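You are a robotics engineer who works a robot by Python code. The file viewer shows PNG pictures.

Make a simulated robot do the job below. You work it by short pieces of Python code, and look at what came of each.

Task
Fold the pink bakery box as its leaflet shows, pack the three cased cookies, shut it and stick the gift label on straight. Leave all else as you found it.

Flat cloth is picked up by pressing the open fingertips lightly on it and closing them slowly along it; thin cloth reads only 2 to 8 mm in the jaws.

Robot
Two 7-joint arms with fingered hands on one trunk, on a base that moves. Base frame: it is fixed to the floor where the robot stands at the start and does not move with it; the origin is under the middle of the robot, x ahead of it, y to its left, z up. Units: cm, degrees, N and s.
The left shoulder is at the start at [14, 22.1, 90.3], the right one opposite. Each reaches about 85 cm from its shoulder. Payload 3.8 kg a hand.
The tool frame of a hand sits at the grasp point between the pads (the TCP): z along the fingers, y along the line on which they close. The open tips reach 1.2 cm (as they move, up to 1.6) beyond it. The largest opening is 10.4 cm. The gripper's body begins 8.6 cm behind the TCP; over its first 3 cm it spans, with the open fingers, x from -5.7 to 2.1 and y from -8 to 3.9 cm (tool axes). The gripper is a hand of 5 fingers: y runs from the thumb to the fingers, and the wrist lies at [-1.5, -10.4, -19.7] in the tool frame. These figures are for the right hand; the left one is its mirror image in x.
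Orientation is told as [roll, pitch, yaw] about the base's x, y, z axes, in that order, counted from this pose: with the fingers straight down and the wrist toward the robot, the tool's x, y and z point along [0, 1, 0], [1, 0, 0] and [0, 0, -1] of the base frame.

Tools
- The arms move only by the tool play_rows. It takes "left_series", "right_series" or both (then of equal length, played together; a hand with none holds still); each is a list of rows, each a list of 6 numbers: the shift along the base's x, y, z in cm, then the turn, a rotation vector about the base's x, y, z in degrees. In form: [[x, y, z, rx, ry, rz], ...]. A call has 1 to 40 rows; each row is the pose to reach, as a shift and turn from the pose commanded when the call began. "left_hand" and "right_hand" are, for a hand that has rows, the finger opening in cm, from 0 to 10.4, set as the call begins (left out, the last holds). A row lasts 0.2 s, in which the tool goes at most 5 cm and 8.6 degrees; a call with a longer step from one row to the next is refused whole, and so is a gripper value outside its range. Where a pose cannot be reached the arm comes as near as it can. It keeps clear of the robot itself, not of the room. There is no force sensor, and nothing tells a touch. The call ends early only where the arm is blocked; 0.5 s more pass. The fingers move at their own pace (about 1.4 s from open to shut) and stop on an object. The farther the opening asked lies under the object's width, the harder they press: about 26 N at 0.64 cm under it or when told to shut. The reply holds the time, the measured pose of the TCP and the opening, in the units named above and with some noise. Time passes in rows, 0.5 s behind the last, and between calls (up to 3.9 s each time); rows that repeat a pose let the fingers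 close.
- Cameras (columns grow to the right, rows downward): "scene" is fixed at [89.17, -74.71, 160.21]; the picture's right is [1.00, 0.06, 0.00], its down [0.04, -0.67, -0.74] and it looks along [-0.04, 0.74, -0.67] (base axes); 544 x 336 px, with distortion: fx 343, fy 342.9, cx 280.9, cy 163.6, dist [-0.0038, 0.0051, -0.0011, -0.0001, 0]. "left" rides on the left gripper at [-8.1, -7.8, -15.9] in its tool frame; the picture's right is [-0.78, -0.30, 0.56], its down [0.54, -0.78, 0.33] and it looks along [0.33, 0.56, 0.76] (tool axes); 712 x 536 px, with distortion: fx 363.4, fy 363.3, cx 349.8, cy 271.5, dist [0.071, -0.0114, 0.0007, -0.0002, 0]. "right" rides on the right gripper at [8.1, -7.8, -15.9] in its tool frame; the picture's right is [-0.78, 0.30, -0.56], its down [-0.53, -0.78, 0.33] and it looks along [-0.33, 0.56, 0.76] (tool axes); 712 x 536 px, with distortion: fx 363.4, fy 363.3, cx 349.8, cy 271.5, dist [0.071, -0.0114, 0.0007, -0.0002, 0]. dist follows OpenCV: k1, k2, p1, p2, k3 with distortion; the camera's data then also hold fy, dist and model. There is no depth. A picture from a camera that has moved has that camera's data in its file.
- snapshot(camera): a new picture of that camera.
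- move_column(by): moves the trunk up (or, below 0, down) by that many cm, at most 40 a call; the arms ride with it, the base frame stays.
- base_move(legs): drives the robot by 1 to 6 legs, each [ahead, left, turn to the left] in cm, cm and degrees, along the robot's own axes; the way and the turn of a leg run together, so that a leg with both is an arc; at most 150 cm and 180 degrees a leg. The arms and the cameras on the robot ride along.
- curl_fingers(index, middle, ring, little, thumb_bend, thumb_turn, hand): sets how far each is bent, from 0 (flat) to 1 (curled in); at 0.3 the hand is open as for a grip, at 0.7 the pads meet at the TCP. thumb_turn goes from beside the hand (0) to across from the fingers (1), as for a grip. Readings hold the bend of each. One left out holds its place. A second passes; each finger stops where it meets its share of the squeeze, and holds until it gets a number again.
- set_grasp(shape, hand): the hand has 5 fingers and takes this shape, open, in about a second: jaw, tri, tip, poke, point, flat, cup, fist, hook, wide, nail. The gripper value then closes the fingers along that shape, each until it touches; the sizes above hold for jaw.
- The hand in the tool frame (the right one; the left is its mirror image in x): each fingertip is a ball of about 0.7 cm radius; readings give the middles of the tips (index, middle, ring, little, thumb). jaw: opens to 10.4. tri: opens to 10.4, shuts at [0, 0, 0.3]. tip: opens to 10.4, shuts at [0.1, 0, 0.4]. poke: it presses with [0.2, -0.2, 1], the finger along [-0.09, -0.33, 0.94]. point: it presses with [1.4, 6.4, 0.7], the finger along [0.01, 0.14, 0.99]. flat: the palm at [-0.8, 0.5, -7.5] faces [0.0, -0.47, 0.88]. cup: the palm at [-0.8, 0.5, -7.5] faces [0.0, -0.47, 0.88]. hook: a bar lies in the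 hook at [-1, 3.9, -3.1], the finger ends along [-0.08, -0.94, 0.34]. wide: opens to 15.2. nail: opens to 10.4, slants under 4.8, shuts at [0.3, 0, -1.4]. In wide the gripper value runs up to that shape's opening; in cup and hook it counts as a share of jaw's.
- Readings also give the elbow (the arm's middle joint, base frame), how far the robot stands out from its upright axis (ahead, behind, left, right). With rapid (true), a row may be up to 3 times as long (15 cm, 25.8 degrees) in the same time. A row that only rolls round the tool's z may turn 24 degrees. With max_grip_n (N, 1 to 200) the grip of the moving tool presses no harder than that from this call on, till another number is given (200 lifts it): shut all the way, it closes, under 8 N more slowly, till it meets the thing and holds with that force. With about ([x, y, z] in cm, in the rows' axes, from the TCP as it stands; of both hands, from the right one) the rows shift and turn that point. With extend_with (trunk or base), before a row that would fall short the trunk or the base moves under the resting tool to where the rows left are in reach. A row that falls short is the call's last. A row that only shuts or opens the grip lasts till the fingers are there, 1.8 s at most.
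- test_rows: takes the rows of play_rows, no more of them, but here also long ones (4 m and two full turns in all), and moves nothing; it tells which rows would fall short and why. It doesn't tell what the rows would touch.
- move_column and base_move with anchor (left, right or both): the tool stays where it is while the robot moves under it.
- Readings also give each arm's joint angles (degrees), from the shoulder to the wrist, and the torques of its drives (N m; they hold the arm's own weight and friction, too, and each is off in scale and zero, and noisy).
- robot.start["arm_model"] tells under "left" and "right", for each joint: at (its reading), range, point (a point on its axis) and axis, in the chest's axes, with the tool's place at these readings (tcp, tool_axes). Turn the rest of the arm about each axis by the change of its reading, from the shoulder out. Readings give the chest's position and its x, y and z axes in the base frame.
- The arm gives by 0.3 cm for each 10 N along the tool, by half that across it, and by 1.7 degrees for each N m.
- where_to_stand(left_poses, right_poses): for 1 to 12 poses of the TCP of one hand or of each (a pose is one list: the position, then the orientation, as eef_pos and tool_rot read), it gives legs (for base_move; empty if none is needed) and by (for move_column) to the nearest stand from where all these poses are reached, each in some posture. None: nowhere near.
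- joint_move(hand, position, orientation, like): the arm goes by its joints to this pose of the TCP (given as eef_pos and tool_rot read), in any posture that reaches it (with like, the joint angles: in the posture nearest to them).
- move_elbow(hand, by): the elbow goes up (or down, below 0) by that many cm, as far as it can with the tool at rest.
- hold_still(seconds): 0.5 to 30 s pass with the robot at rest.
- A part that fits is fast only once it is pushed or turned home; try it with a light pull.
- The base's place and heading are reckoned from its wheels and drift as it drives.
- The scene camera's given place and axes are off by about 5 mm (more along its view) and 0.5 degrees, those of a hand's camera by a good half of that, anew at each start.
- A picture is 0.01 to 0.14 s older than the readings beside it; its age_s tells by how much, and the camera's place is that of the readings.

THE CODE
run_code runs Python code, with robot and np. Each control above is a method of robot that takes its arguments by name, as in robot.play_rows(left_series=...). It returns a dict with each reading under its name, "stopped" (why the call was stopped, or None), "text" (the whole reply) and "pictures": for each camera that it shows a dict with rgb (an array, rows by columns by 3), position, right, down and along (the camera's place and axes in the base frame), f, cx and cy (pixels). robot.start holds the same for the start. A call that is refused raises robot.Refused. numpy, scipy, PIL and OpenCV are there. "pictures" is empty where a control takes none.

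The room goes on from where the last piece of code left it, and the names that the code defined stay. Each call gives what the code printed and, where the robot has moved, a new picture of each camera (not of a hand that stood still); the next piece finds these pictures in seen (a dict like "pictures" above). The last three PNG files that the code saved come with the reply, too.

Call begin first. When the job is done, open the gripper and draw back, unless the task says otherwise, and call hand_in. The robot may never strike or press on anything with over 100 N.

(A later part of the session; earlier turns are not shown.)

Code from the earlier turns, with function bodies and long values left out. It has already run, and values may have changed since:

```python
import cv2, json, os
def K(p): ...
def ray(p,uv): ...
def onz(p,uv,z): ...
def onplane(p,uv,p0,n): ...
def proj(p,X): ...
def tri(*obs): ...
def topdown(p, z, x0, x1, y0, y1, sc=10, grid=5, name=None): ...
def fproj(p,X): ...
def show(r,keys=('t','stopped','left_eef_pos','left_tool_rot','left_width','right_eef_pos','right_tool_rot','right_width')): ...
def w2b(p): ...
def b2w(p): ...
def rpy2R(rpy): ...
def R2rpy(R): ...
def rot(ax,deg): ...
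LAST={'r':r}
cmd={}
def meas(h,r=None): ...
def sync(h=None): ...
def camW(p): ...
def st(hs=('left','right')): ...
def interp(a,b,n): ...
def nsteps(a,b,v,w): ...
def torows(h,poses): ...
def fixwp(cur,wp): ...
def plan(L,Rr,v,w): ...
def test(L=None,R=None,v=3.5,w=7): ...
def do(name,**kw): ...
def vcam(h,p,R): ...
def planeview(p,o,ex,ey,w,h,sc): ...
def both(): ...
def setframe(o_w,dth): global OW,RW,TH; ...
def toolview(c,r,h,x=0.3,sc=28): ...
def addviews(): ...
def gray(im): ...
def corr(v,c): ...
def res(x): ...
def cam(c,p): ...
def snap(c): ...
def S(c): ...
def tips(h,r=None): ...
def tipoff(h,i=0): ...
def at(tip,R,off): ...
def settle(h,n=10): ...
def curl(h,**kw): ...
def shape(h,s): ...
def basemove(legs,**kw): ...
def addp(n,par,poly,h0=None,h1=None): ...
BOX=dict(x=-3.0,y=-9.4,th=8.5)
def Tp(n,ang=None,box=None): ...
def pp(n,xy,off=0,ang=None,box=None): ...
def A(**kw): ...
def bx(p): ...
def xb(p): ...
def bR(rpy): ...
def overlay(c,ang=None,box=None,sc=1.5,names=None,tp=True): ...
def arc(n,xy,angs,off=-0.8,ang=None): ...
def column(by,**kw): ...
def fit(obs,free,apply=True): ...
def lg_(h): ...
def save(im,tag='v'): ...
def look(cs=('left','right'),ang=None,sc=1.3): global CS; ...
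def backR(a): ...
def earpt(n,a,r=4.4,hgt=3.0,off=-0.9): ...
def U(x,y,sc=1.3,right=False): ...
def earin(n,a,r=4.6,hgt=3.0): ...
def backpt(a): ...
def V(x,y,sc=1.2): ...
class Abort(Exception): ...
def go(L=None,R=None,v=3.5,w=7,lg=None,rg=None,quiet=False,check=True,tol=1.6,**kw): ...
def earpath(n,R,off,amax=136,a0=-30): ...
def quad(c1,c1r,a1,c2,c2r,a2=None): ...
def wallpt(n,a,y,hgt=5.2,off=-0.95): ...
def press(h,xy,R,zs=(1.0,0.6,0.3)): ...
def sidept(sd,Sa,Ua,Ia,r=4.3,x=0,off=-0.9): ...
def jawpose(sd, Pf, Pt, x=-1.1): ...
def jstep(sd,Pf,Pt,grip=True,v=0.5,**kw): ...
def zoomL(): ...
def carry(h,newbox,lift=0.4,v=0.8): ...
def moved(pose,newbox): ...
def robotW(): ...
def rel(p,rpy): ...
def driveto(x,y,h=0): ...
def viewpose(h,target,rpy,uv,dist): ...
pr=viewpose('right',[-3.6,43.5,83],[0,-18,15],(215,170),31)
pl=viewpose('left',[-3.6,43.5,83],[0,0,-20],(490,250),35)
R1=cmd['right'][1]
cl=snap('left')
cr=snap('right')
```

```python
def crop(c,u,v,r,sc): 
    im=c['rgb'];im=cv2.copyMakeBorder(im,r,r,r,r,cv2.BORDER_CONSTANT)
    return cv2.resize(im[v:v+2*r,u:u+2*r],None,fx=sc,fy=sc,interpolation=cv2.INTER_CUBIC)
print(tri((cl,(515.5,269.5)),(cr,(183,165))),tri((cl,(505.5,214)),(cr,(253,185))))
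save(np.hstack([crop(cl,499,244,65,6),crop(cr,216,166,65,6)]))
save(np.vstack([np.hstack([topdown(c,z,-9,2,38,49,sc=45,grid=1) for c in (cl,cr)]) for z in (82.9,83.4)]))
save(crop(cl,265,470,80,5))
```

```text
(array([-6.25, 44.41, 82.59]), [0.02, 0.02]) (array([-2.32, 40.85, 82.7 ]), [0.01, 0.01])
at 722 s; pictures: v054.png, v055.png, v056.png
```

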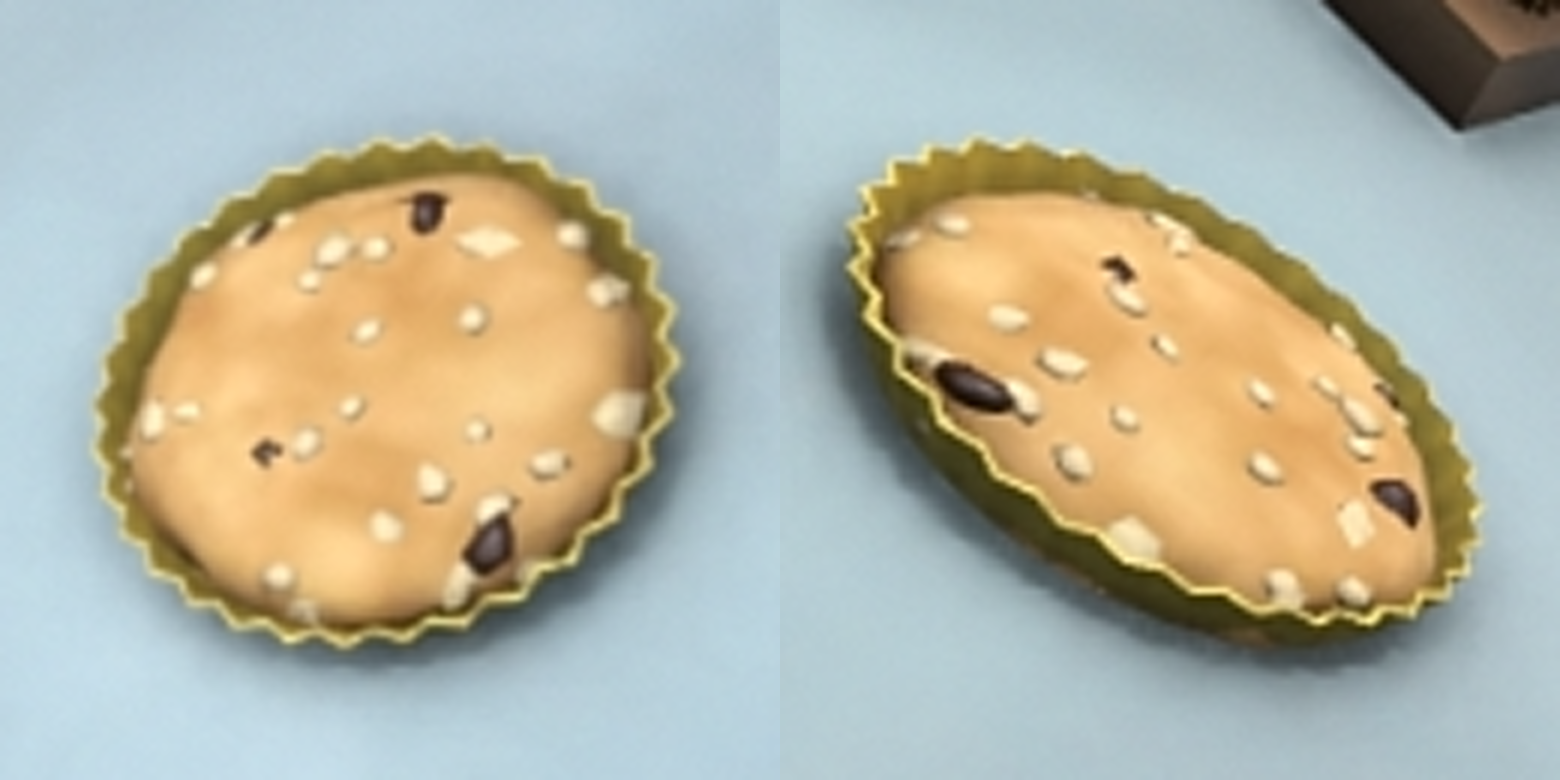

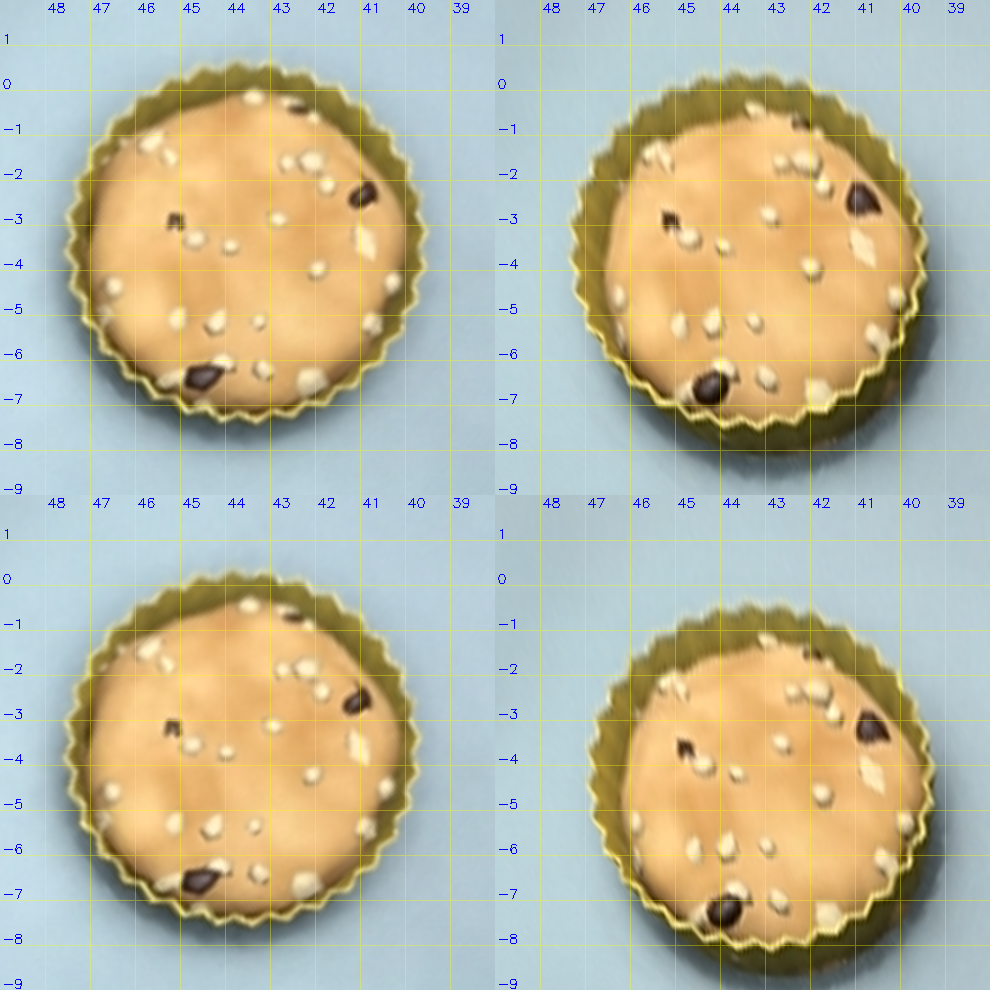

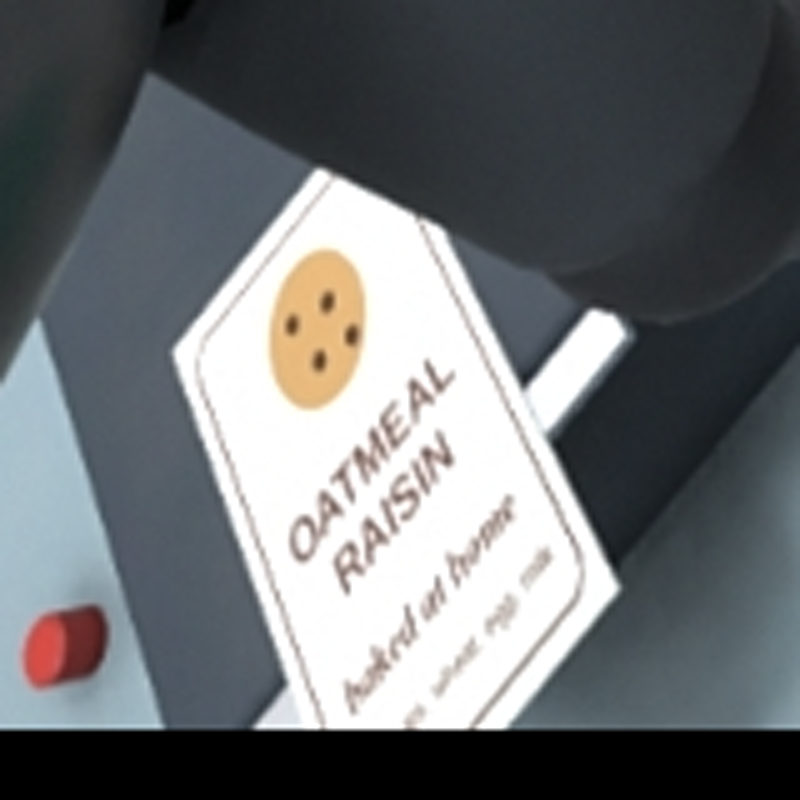

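```python
CK={'yellow':np.array([-3.4,43.5])}
p1=(np.array([-10,78,103.]),rpy2R([0,0,-20]))
p2=(np.array([-10,100,101.]),rpy2R([0,0,-10]))
go(L=[(cmd['left'][0]+[0,0,5],cmd['left'][1]),p1]);c1=snap('left')
go(L=[p2]);c2=snap('left')
save(c1['rgb'])
```

```text
left p [-10.05  77.61 103.05] rpy [  0.1   0.1 -20. ] w 4.99 | dev [-0.05 -0.39  0.05] [ 0.1  0.1 -0. ] q [ 47  98 -31 117  97 -58   4]
t 724.4 stopped None
left p [-10.27  99.9  100.98] rpy [ -0.2  -0.2 -10.1] w 4.99 | dev [-0.27 -0.1  -0.02] [-0.2 -0.2 -0.1] q [ 50 101 -44  83 115 -57 -28]
t 726.3 stopped None
at 726 s; pictures: scene, left, v057.png
```

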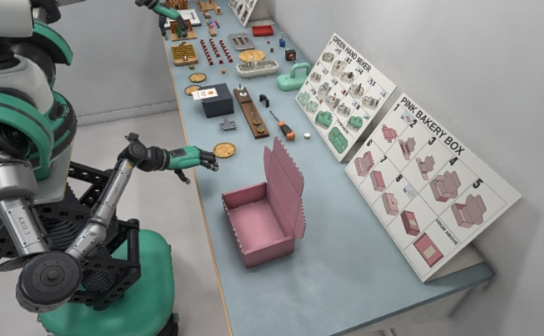

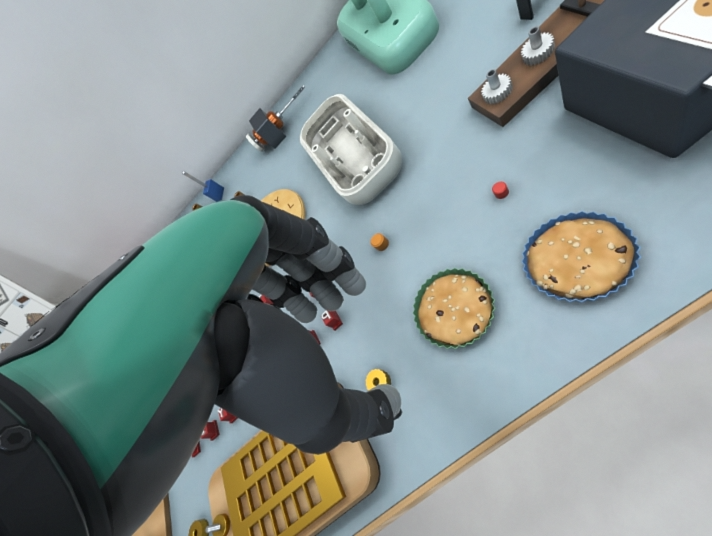

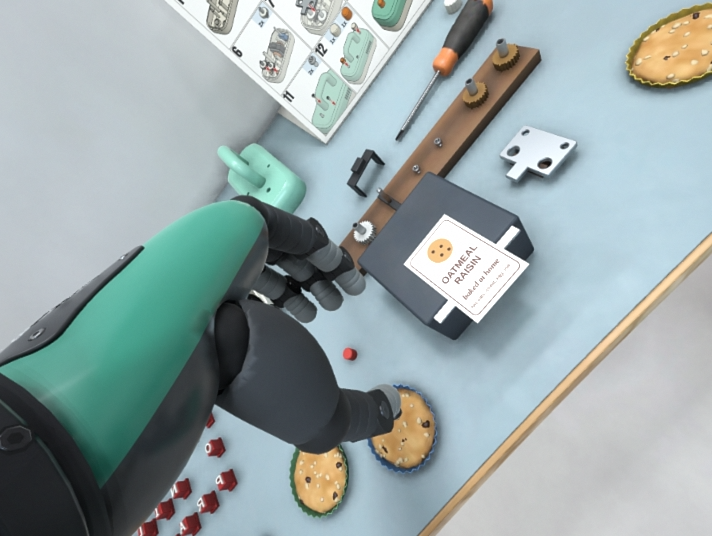

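```python
print(tri((c1,(428.5,423.5)),(c2,(620,250))),tri((c1,(338,465)),(c2,(483,298))))
save(np.hstack([topdown(c,82.9,-14,6,82,108,sc=35,grid=2) for c in (c1,c2)]))
save(crop(c1,455,262,100,4.5))
```

```text
(array([-9.27, 84.31, 82.48]), [0.01, 0.01]) (array([-5.64, 94.46, 83.37]), [0.12, 0.12])
at 726 s; pictures: v058.png, v059.png
```

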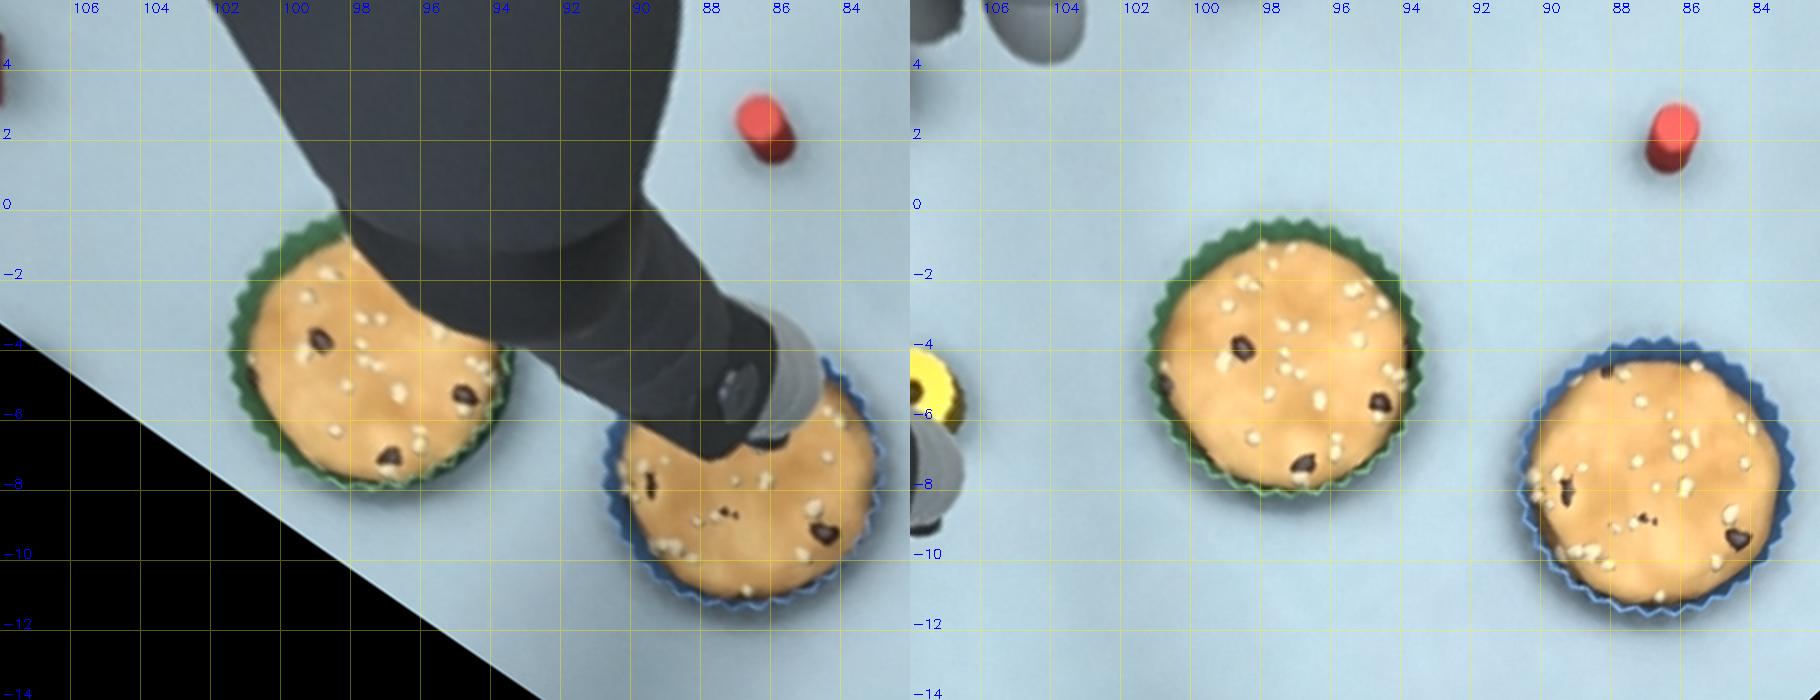

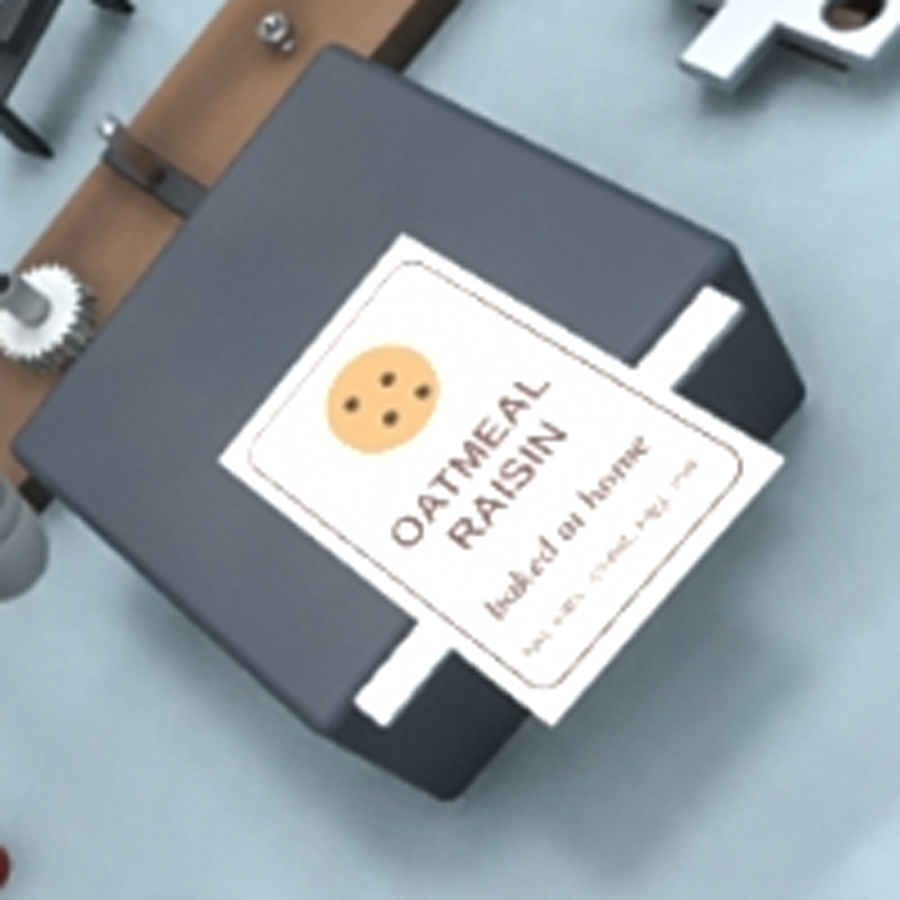

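```python
CK['blue']=np.array([-7.6,86.7]);CK['green']=np.array([-4.2,97.3])
go(L=[(np.array([-14,70,103.]),rpy2R([0,0,-30]))],R=[(np.array([-7,38,95.]),rpy2R([0,0,0]))],quiet=True)
shape('right','tri')
for w in (9.2,8.4,7.6):
    r=go(R=[cmd['right']],rg=w,quiet=True);r=settle('right');print(w,r['right_width'],r['right_fingertips'],r['right_bend'])
save(snap('left')['rgb'])
```

```text
right [0.33, 0.3, 0.95, 0.96, 0.3, 0.98] [[0.8, 5.43, 0.39], [-0.98, 5.95, 0.36], [-2.47, -0.67, -5.51], [-3.61, -0.76, -6.07], [0.05, -5.93, 0.16]]
9.2 9.4 [[0.97, 5.13, 0.53], [-0.94, 5.28, 0.45], [-2.47, -0.67, -5.51], [-3.62, -0.8, -6.15], [-0.06, -5.47, 0.27]] [0.34, 0.35, 0.95, 0.96, 0.34, 0.98]
8.4 8.51 [[0.8, 4.85, 0.4], [-0.83, 4.97, 0.44], [-2.47, -0.67, -5.51], [-3.69, -0.76, -6.19], [-0.03, -5.02, 0.31]] [0.37, 0.38, 0.95, 0.96, 0.37, 0.98]
7.6 7.55 [[0.92, 4.5, 0.37], [-0.92, 4.48, 0.43], [-2.47, -0.67, -5.51], [-3.62, -0.88, -6.21], [0.02, -4.61, 0.34]] [0.41, 0.41, 0.95, 0.96, 0.42, 0.99]
at 738 s; pictures: scene, right, left, v060.png
```

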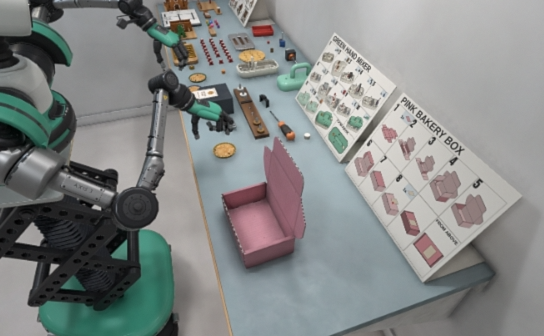

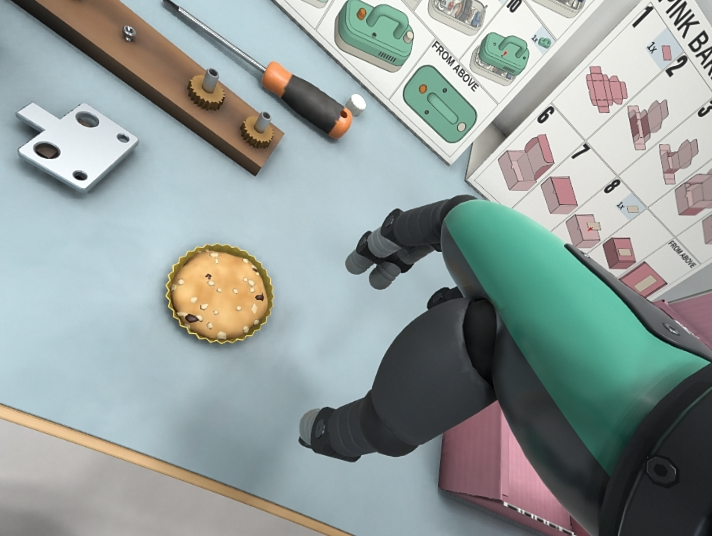

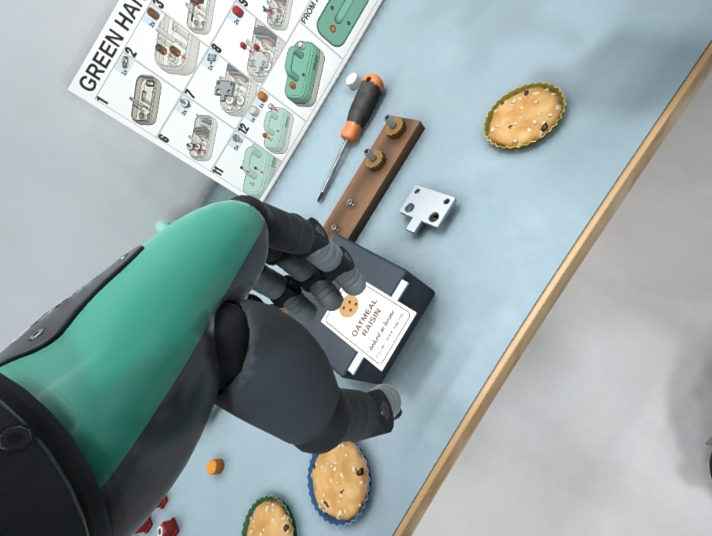

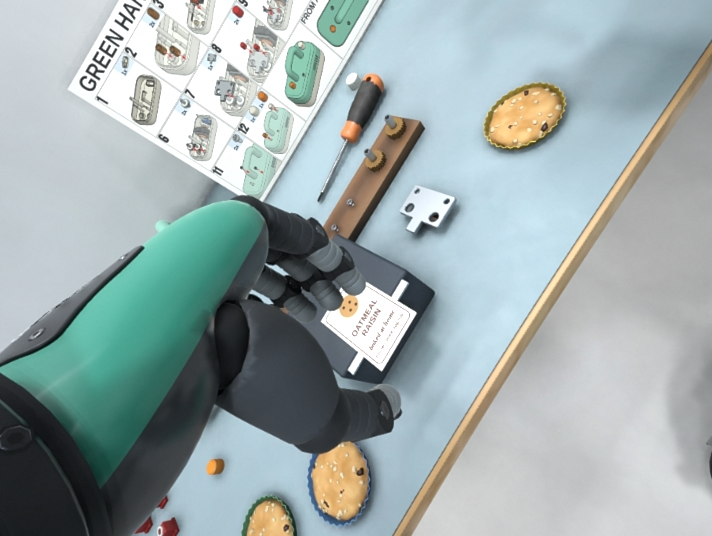

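```python
def rimfit(c,guess,z=82.95,show=None):
    sc=30;x0,x1,y0,y1=guess[0]-6,guess[0]+6,guess[1]-6,guess[1]+6
    im=topdown(c,z,x0,x1,y0,y1,sc=sc,grid=0)
    g=cv2.GaussianBlur(im.astype(np.float32),(0,0),1.5)
    gx=cv2.Sobel(g,cv2.CV_32F,1,0);gy=cv2.Sobel(g,cv2.CV_32F,0,1)
    th=np.linspace(0,2*np.pi,180,endpoint=False);best=(-1,)
    from scipy.ndimage import map_coordinates
    mag=np.sqrt((gx**2+gy**2).sum(2));mag=np.minimum(cv2.GaussianBlur(mag,(0,0),2),np.percentile(mag,93))
    for du in np.arange(-50,51,1):
        for dv in np.arange(-50,51,1):
            u=180+du+3.9*sc*np.cos(th);v=180+dv+3.9*sc*np.sin(th)
            s=mag[v.round().astype(int),u.round().astype(int)].sum()
            if s>best[0]:best=(s,du,dv)
    _,du,dv=best
    ctr=np.array([guess[0]-dv/sc,guess[1]-du/sc])
    im=cv2.resize(im,None,fx=2,fy=2);cv2.circle(im,(int(360+2*du),int(360+2*dv)),int(3.95*sc*2),(255,0,0),1)
    return ctr,im
c=snap('right');ctr,im=rimfit(c,CK['yellow']);print(ctr);save(im)
Rg=rpy2R([0,0,0])
go(R=[(np.array([ctr[0],ctr[1],88]),Rg)],rg=10.0,quiet=True)
go(R=[(np.array([ctr[0],ctr[1],84.2]),Rg)],v=1.2,quiet=True)
save(snap('right')['rgb'])
for z in (83.6,83.4,83.2,83.0):
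    r=go(R=[(np.array([ctr[0],ctr[1],z]),Rg)],v=0.4,quiet=True);print(z,meas('right')[0],r['right_joint torques'],tips('right')[[0,1,4],2])
```

```text
[-3.43 43.6 ]
83.6 [-3.48 43.63 83.58] [13.22, -2.93, 5.32, 5.17, -0.65, 0.43, 0.05] [83.23 83.19 83.38]
83.4 [-3.4  43.65 83.34] [13.29, -3.16, 5.35, 5.01, -0.67, 0.46, 0.04] [82.99 82.95 83.14]
83.2 [-3.44 43.65 83.17] [13.05, -3.01, 5.24, 4.83, -0.69, 0.43, 0.05] [82.82 82.78 82.97]
83.0 [-3.4  43.65 83.16] [11.4, -2.29, 4.23, 4.09, -0.23, 0.39, 0.07] [82.84 82.8  82.93]
at 745 s; pictures: scene, right, v061.png, v062.png
```

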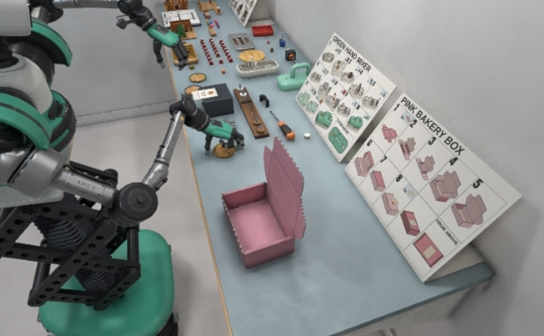

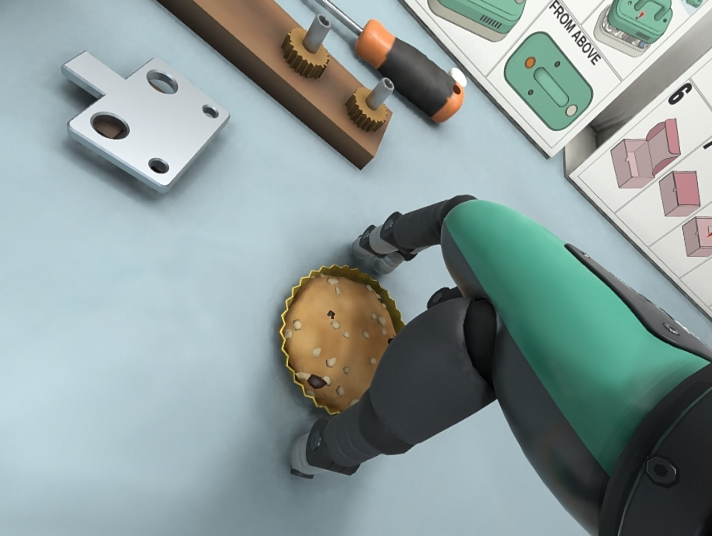

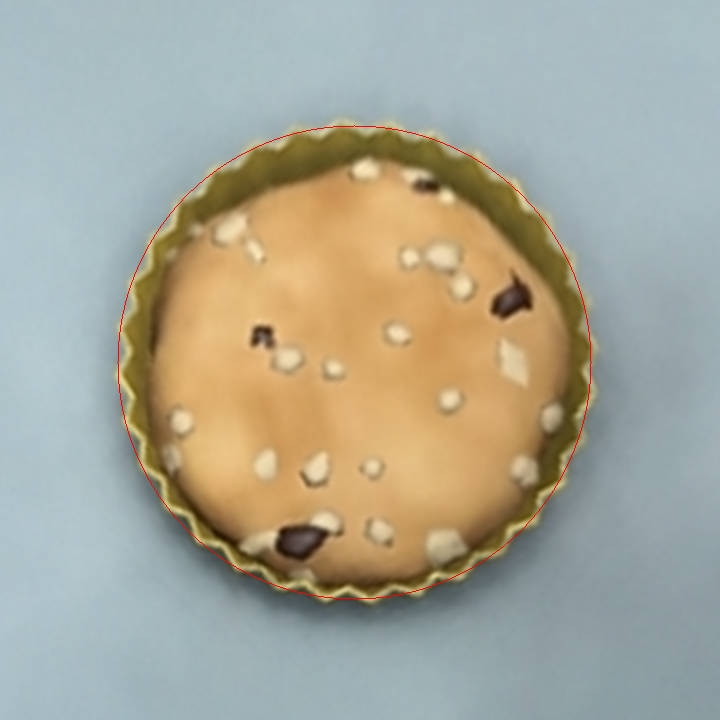

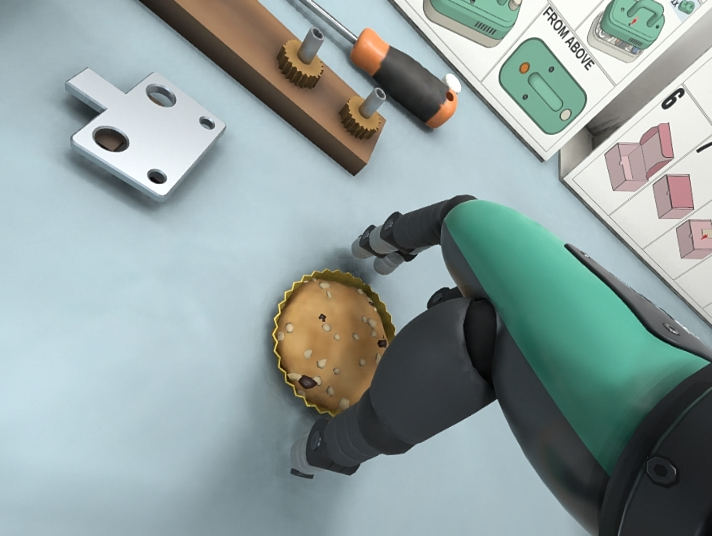

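```python
ZC=83.22
go(R=[(np.array([ctr[0],ctr[1],ZC+0.05]),Rg)],v=0.4,quiet=True)
go(R=[cmd['right']],rg=8.6,quiet=True,max_grip_n=5)
r=go(R=[(np.array([ctr[0],ctr[1],ZC]),Rg)],rg=0,quiet=True,max_grip_n=5)
r=do('hold_still',seconds=1.5)
print(r['right_width'],r['right_fingertips'],meas('right')[0])
print(r['text'])
```

```text
7.12 [[0.89, 4.33, 0.47], [-0.88, 4.39, 0.35], [-2.52, -0.6, -6.4], [-3.63, -0.58, -6.91], [0.08, -4.45, 0.36]] [-3.38 43.85 83.14]
t: 749.4
left_eef_pos: [46.05, 35.12, 102.86]
left_tool_rot: [0.0, 0.1, -8.3]
left_width: 4.99
left_shape: jaw
left_bend: [0.51, 0.51, 0.51, 0.51, 0.51, 1.0]
left_fingertips: [[-0.61, 3.2, 0.4], [1.12, 3.19, 0.46], [2.78, 3.2, -0.04], [4.24, 3.4, -1.23], [0.03, -3.27, 0.32]]
left_joint angles: [47.4, 99.5, -29.6, 129.2, 98.7, -56.9, 6.2]
left_joint torques: [6.98, 7.96, 7.16, -2.04, 0.04, 0.9, -0.06]
left_elbow: [3.39, 42.84, 119.98]
right_eef_pos: [65.71, 14.71, 83.14]
right_tool_rot: [0.0, -0.3, 21.6]
right_width: 7.12
right_shape: tri
right_bend: [0.43, 0.42, 1.0, 1.0, 0.43, 0.99]
right_fingertips: [[0.89, 4.33, 0.47], [-0.88, 4.39, 0.35], [-2.52, -0.6, -6.4], [-3.63, -0.58, -6.91], [0.08, -4.45, 0.36]]
right_joint angles: [51.5, 14.1, -60.0, 96.2, 13.2, -87.0, 58.9]
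right_joint torques: [12.04, -2.36, 4.58, 4.73, -0.09, 0.13, 0.03]
right_elbow: [51.18, -22.54, 96.12]
trunk travel left (down, up): [-23.5, 22.1]
robot x, y, heading: [17.44, -6.73, 20.8]
stands out: [59.9, 39.0, 58.3, 33.7]
chest position: [18.23, -6.41, 116.28]
chest axes: [[0.9271, 0.3519, -0.1293], [-0.3549, 0.9349, -0.0001], [0.1209, 0.046, 0.9916]]
at 749 s; pictures: scene, right
```

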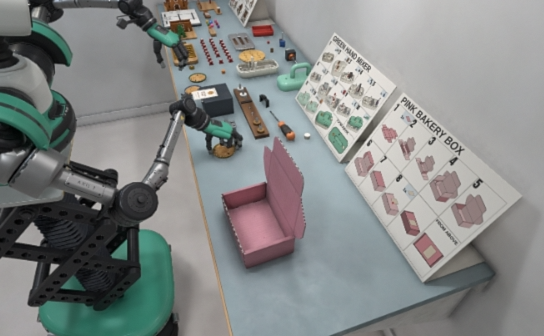

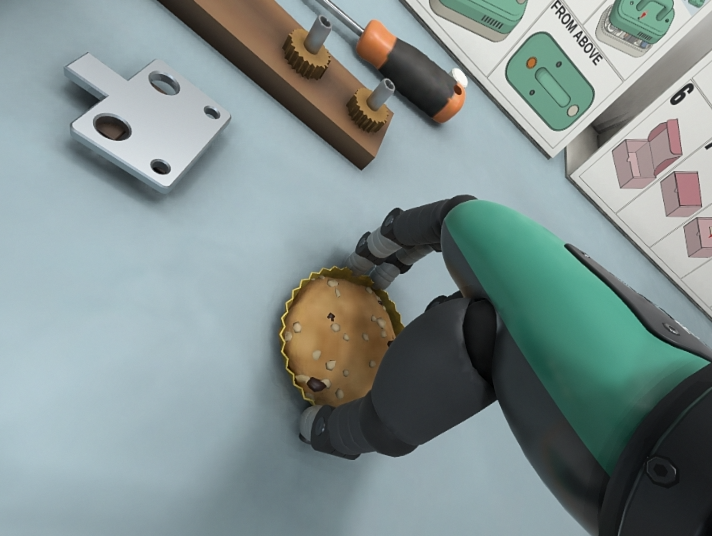

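```python
p,R=cmd['right']
go(R=[(p+[0,0,1.5],R)],v=0.5,quiet=True)
r=go(R=[(p+[0,0,4],R)],v=1.0)
print(r['right_fingertips'])
save(crop(snap('left'),520,115,80,5))
```

```text
right p [-3.53 43.72 87.19] rpy [ 0.  -0.1  0.1] w 7.11 | dev [-0.1   0.12 -0.03] [ 0.  -0.1  0.1] q [ 54  14 -58  99  16 -92  58]
t 751.4 stopped None
[[0.89, 4.33, 0.47], [-0.88, 4.39, 0.35], [-2.52, -0.6, -6.4], [-3.63, -0.58, -6.91], [0.08, -4.45, 0.36]]
at 751 s; pictures: scene, right, v063.png
```

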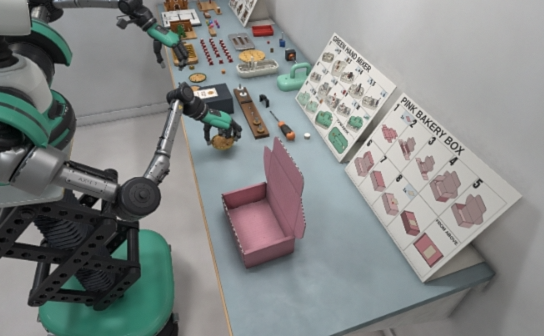

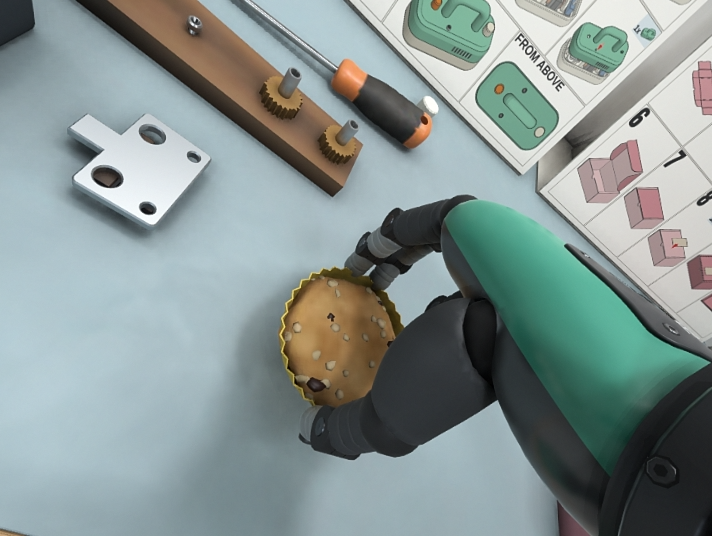

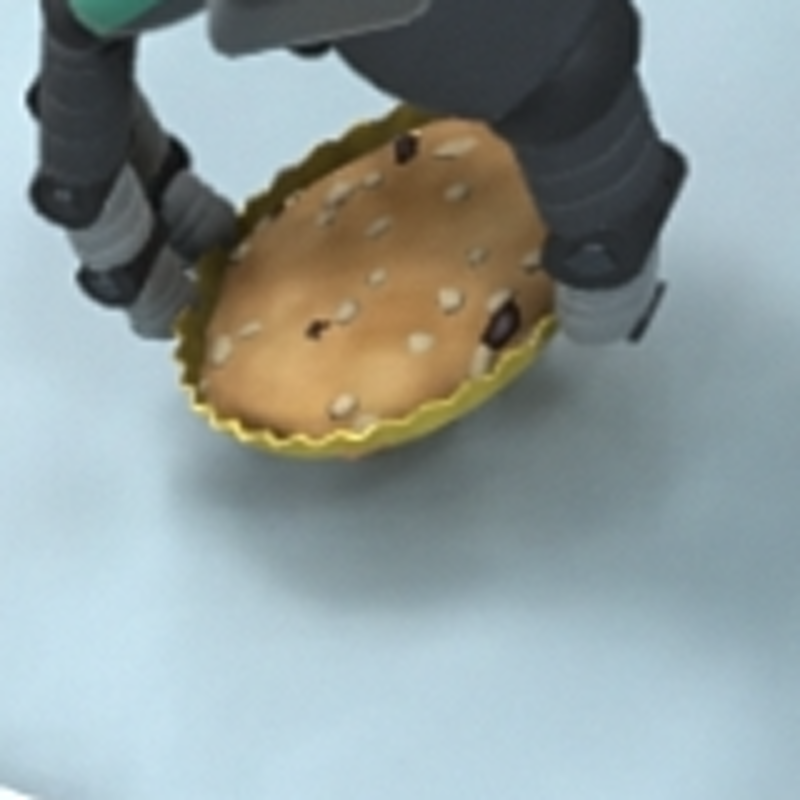

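```python
BOX.update(x=-1.9,y=8.0,th=3.5)
Rp=rpy2R([0,0,-36])
go(R=[(np.array([-5,43,96.]),Rg),(np.array([-6,16,96.]),Rp)],v=3)
look(['right'],sc=2)
```

```text
right p [-6.   15.98 95.86] rpy [  0.1  -0.1 -35.9] w 7.18 | dev [ 0.   -0.02 -0.14] [ 0.  -0.1  0.1] q [  46   43  -31  120   24 -112   67]
t 754.5 stopped None
at 755 s; pictures: scene, right, ov064.png
```

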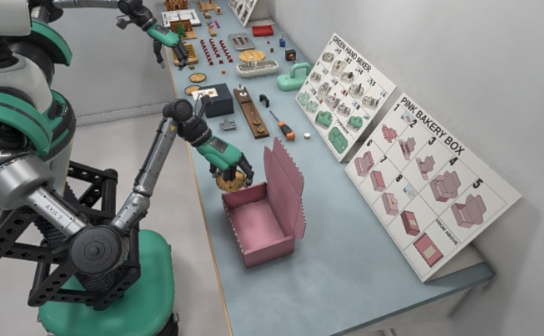

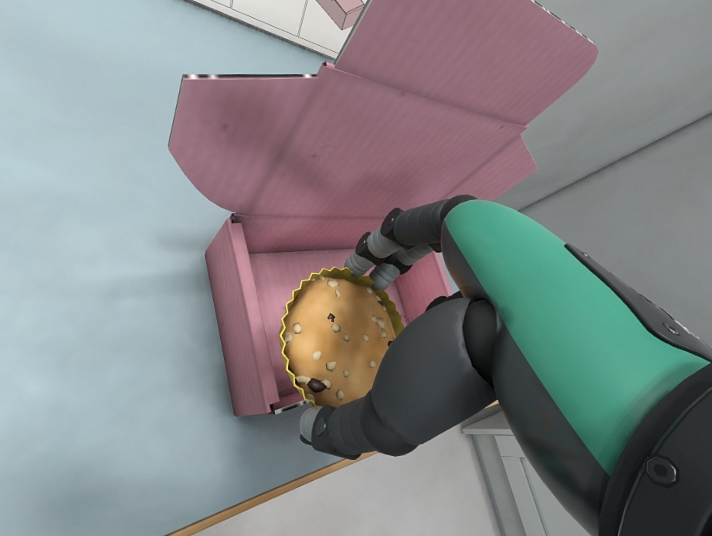

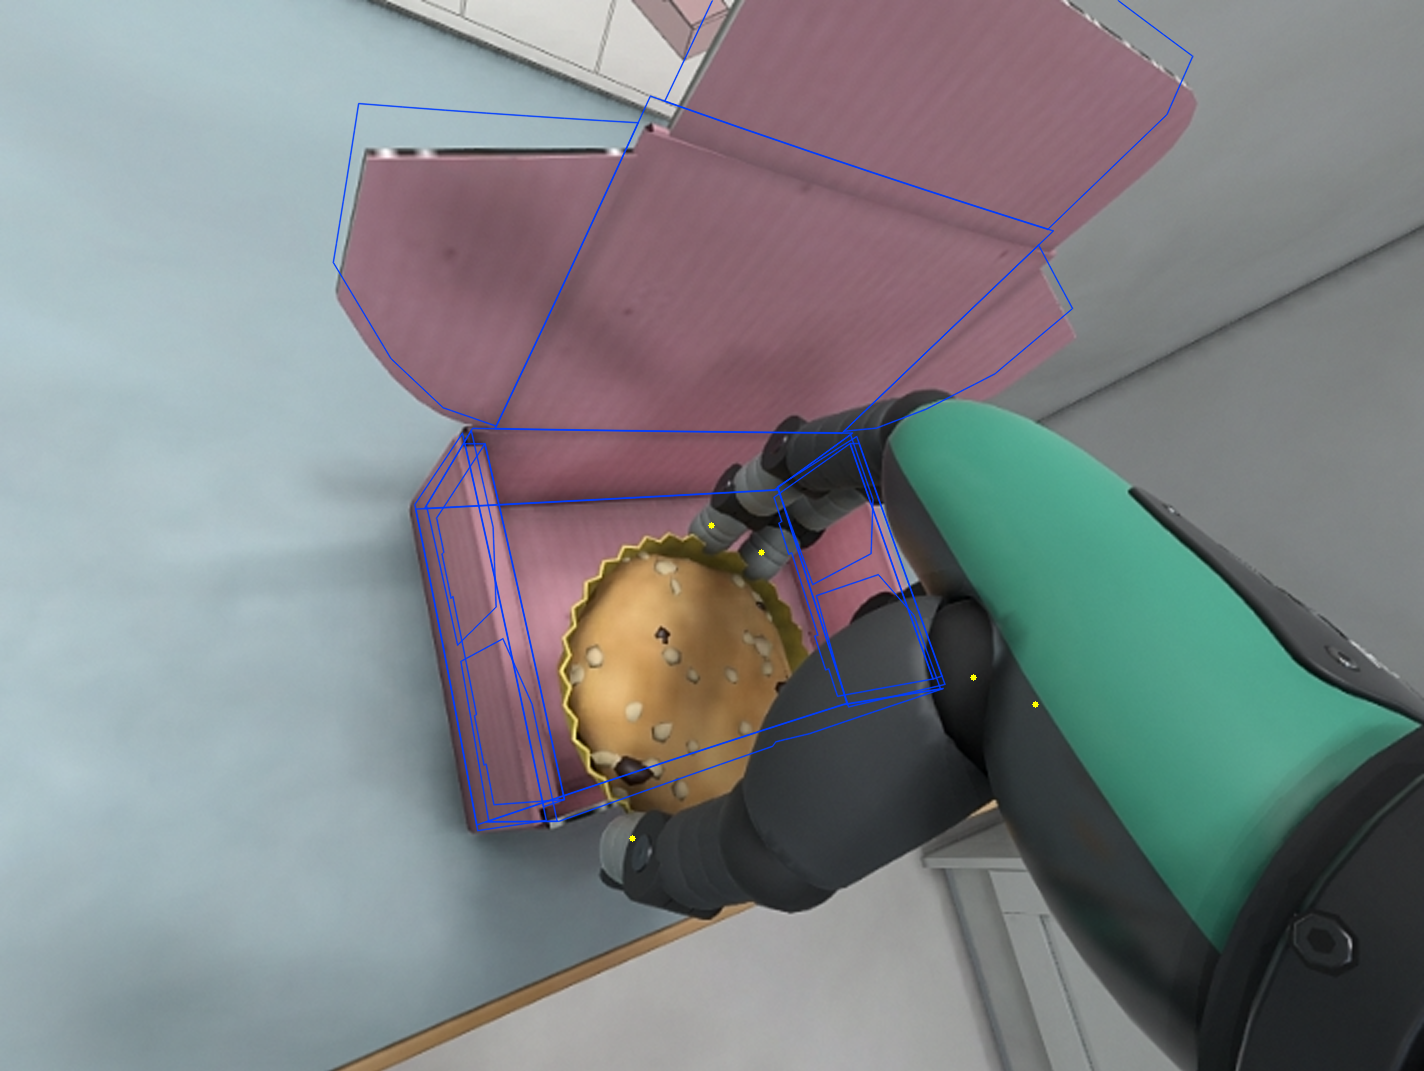

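```python
U2=lambda x,y:((x+.5)/2-.5,(y+.5)/2-.5)
c=CS['right']
fit([(c,'base',(-6.4,10.3),U2(472,831)),(c,'base',(6.4,10.3),U2(411,509)),(c,'Sl',(6.5,16.7),U2(462,428)),(c,'Sl',(-6.5,16.7),U2(541,826)),(c,'L',(25.25,9.1),U2(648,126)),(c,'L',(25.25,-9.1),U2(1056,254)),(c,'Dl',(22.6,14.75),U2(366,151))],['x','y','th','L','Dl'])
Rp=bR([0,0,-40]);P=bx([-0.4,3.8,0])
go(R=[(np.array([P[0]-0.3,P[1],94]),Rp),(np.array([P[0],P[1],90.5]),Rp)],v=2,quiet=True)
go(R=[(np.array([P[0],P[1],84.2]),Rp)],v=1.2,quiet=True)
go(R=[(np.array([P[0],P[1],83.36]),Rp)],v=0.35)
save(snap('right')['rgb'])
```

```text
{'x': -2.0, 'y': 8.2, 'th': 3.2, 'L': -3.5, 'Dl': -1.6} res [-1.  0. -1. -1. -1.  3.  0. -1.  4. -2.  4. -2. -2.  1.]
right p [-2.65 11.88 83.52] rpy [  0.   -0.2 -36.9] w 7.17 | dev [-0.01 -0.08  0.16] [-0.1 -0.2 -0.1] q [ 35  44 -34 107  17 -90  69]
t 758.6 stopped None
at 759 s; pictures: scene, right, v065.png
```

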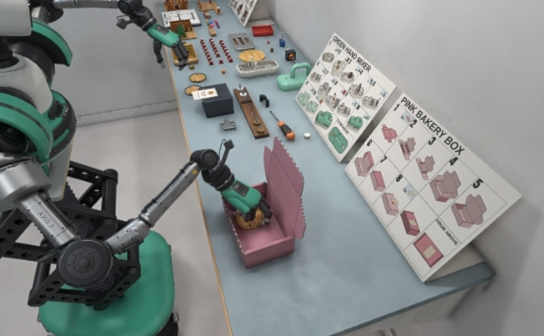

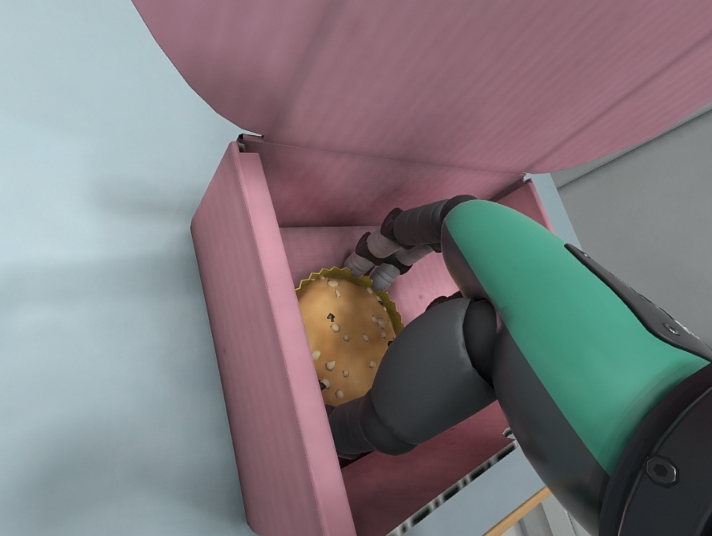

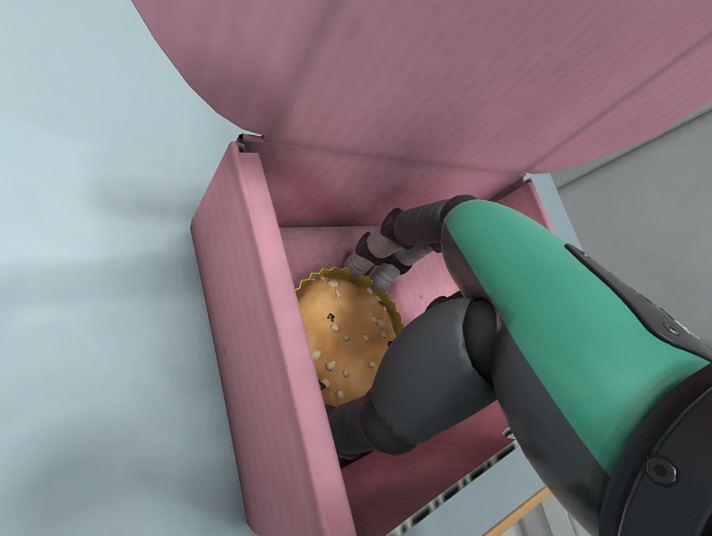

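```python
go(R=[(np.array([P[0],P[1],83.5]),Rp)],v=0.4,quiet=True)
go(R=[cmd['right']],rg=8.2,quiet=True);do('hold_still',seconds=0.8)
go(R=[(np.array([P[0],P[1],86.5]),Rp)],v=1,quiet=True)
Rq=bR([0,0,-45])
go(R=[(bx([-1.5,1,10]),Rq)],v=2,rg=1.6,max_grip_n=200)
settle('right');print(LAST['r']['right_fingertips'])
look(['right'],sc=2)
```

```text
right p [-3.5   9.03 92.27] rpy [ -0.   -0.3 -41.5] w 2.08 | dev [ 0.08 -0.08 -0.06] [-0.2 -0.2  0.3] q [  41   47  -26  112   24 -102   66]
t 763.7 stopped None
[[0.9, 1.47, 0.42], [-0.89, 1.49, 0.25], [-2.48, -0.73, -5.49], [-3.56, -0.82, -6.27], [-0.05, -1.43, 0.26]]
at 766 s; pictures: scene, right, ov066.png
```

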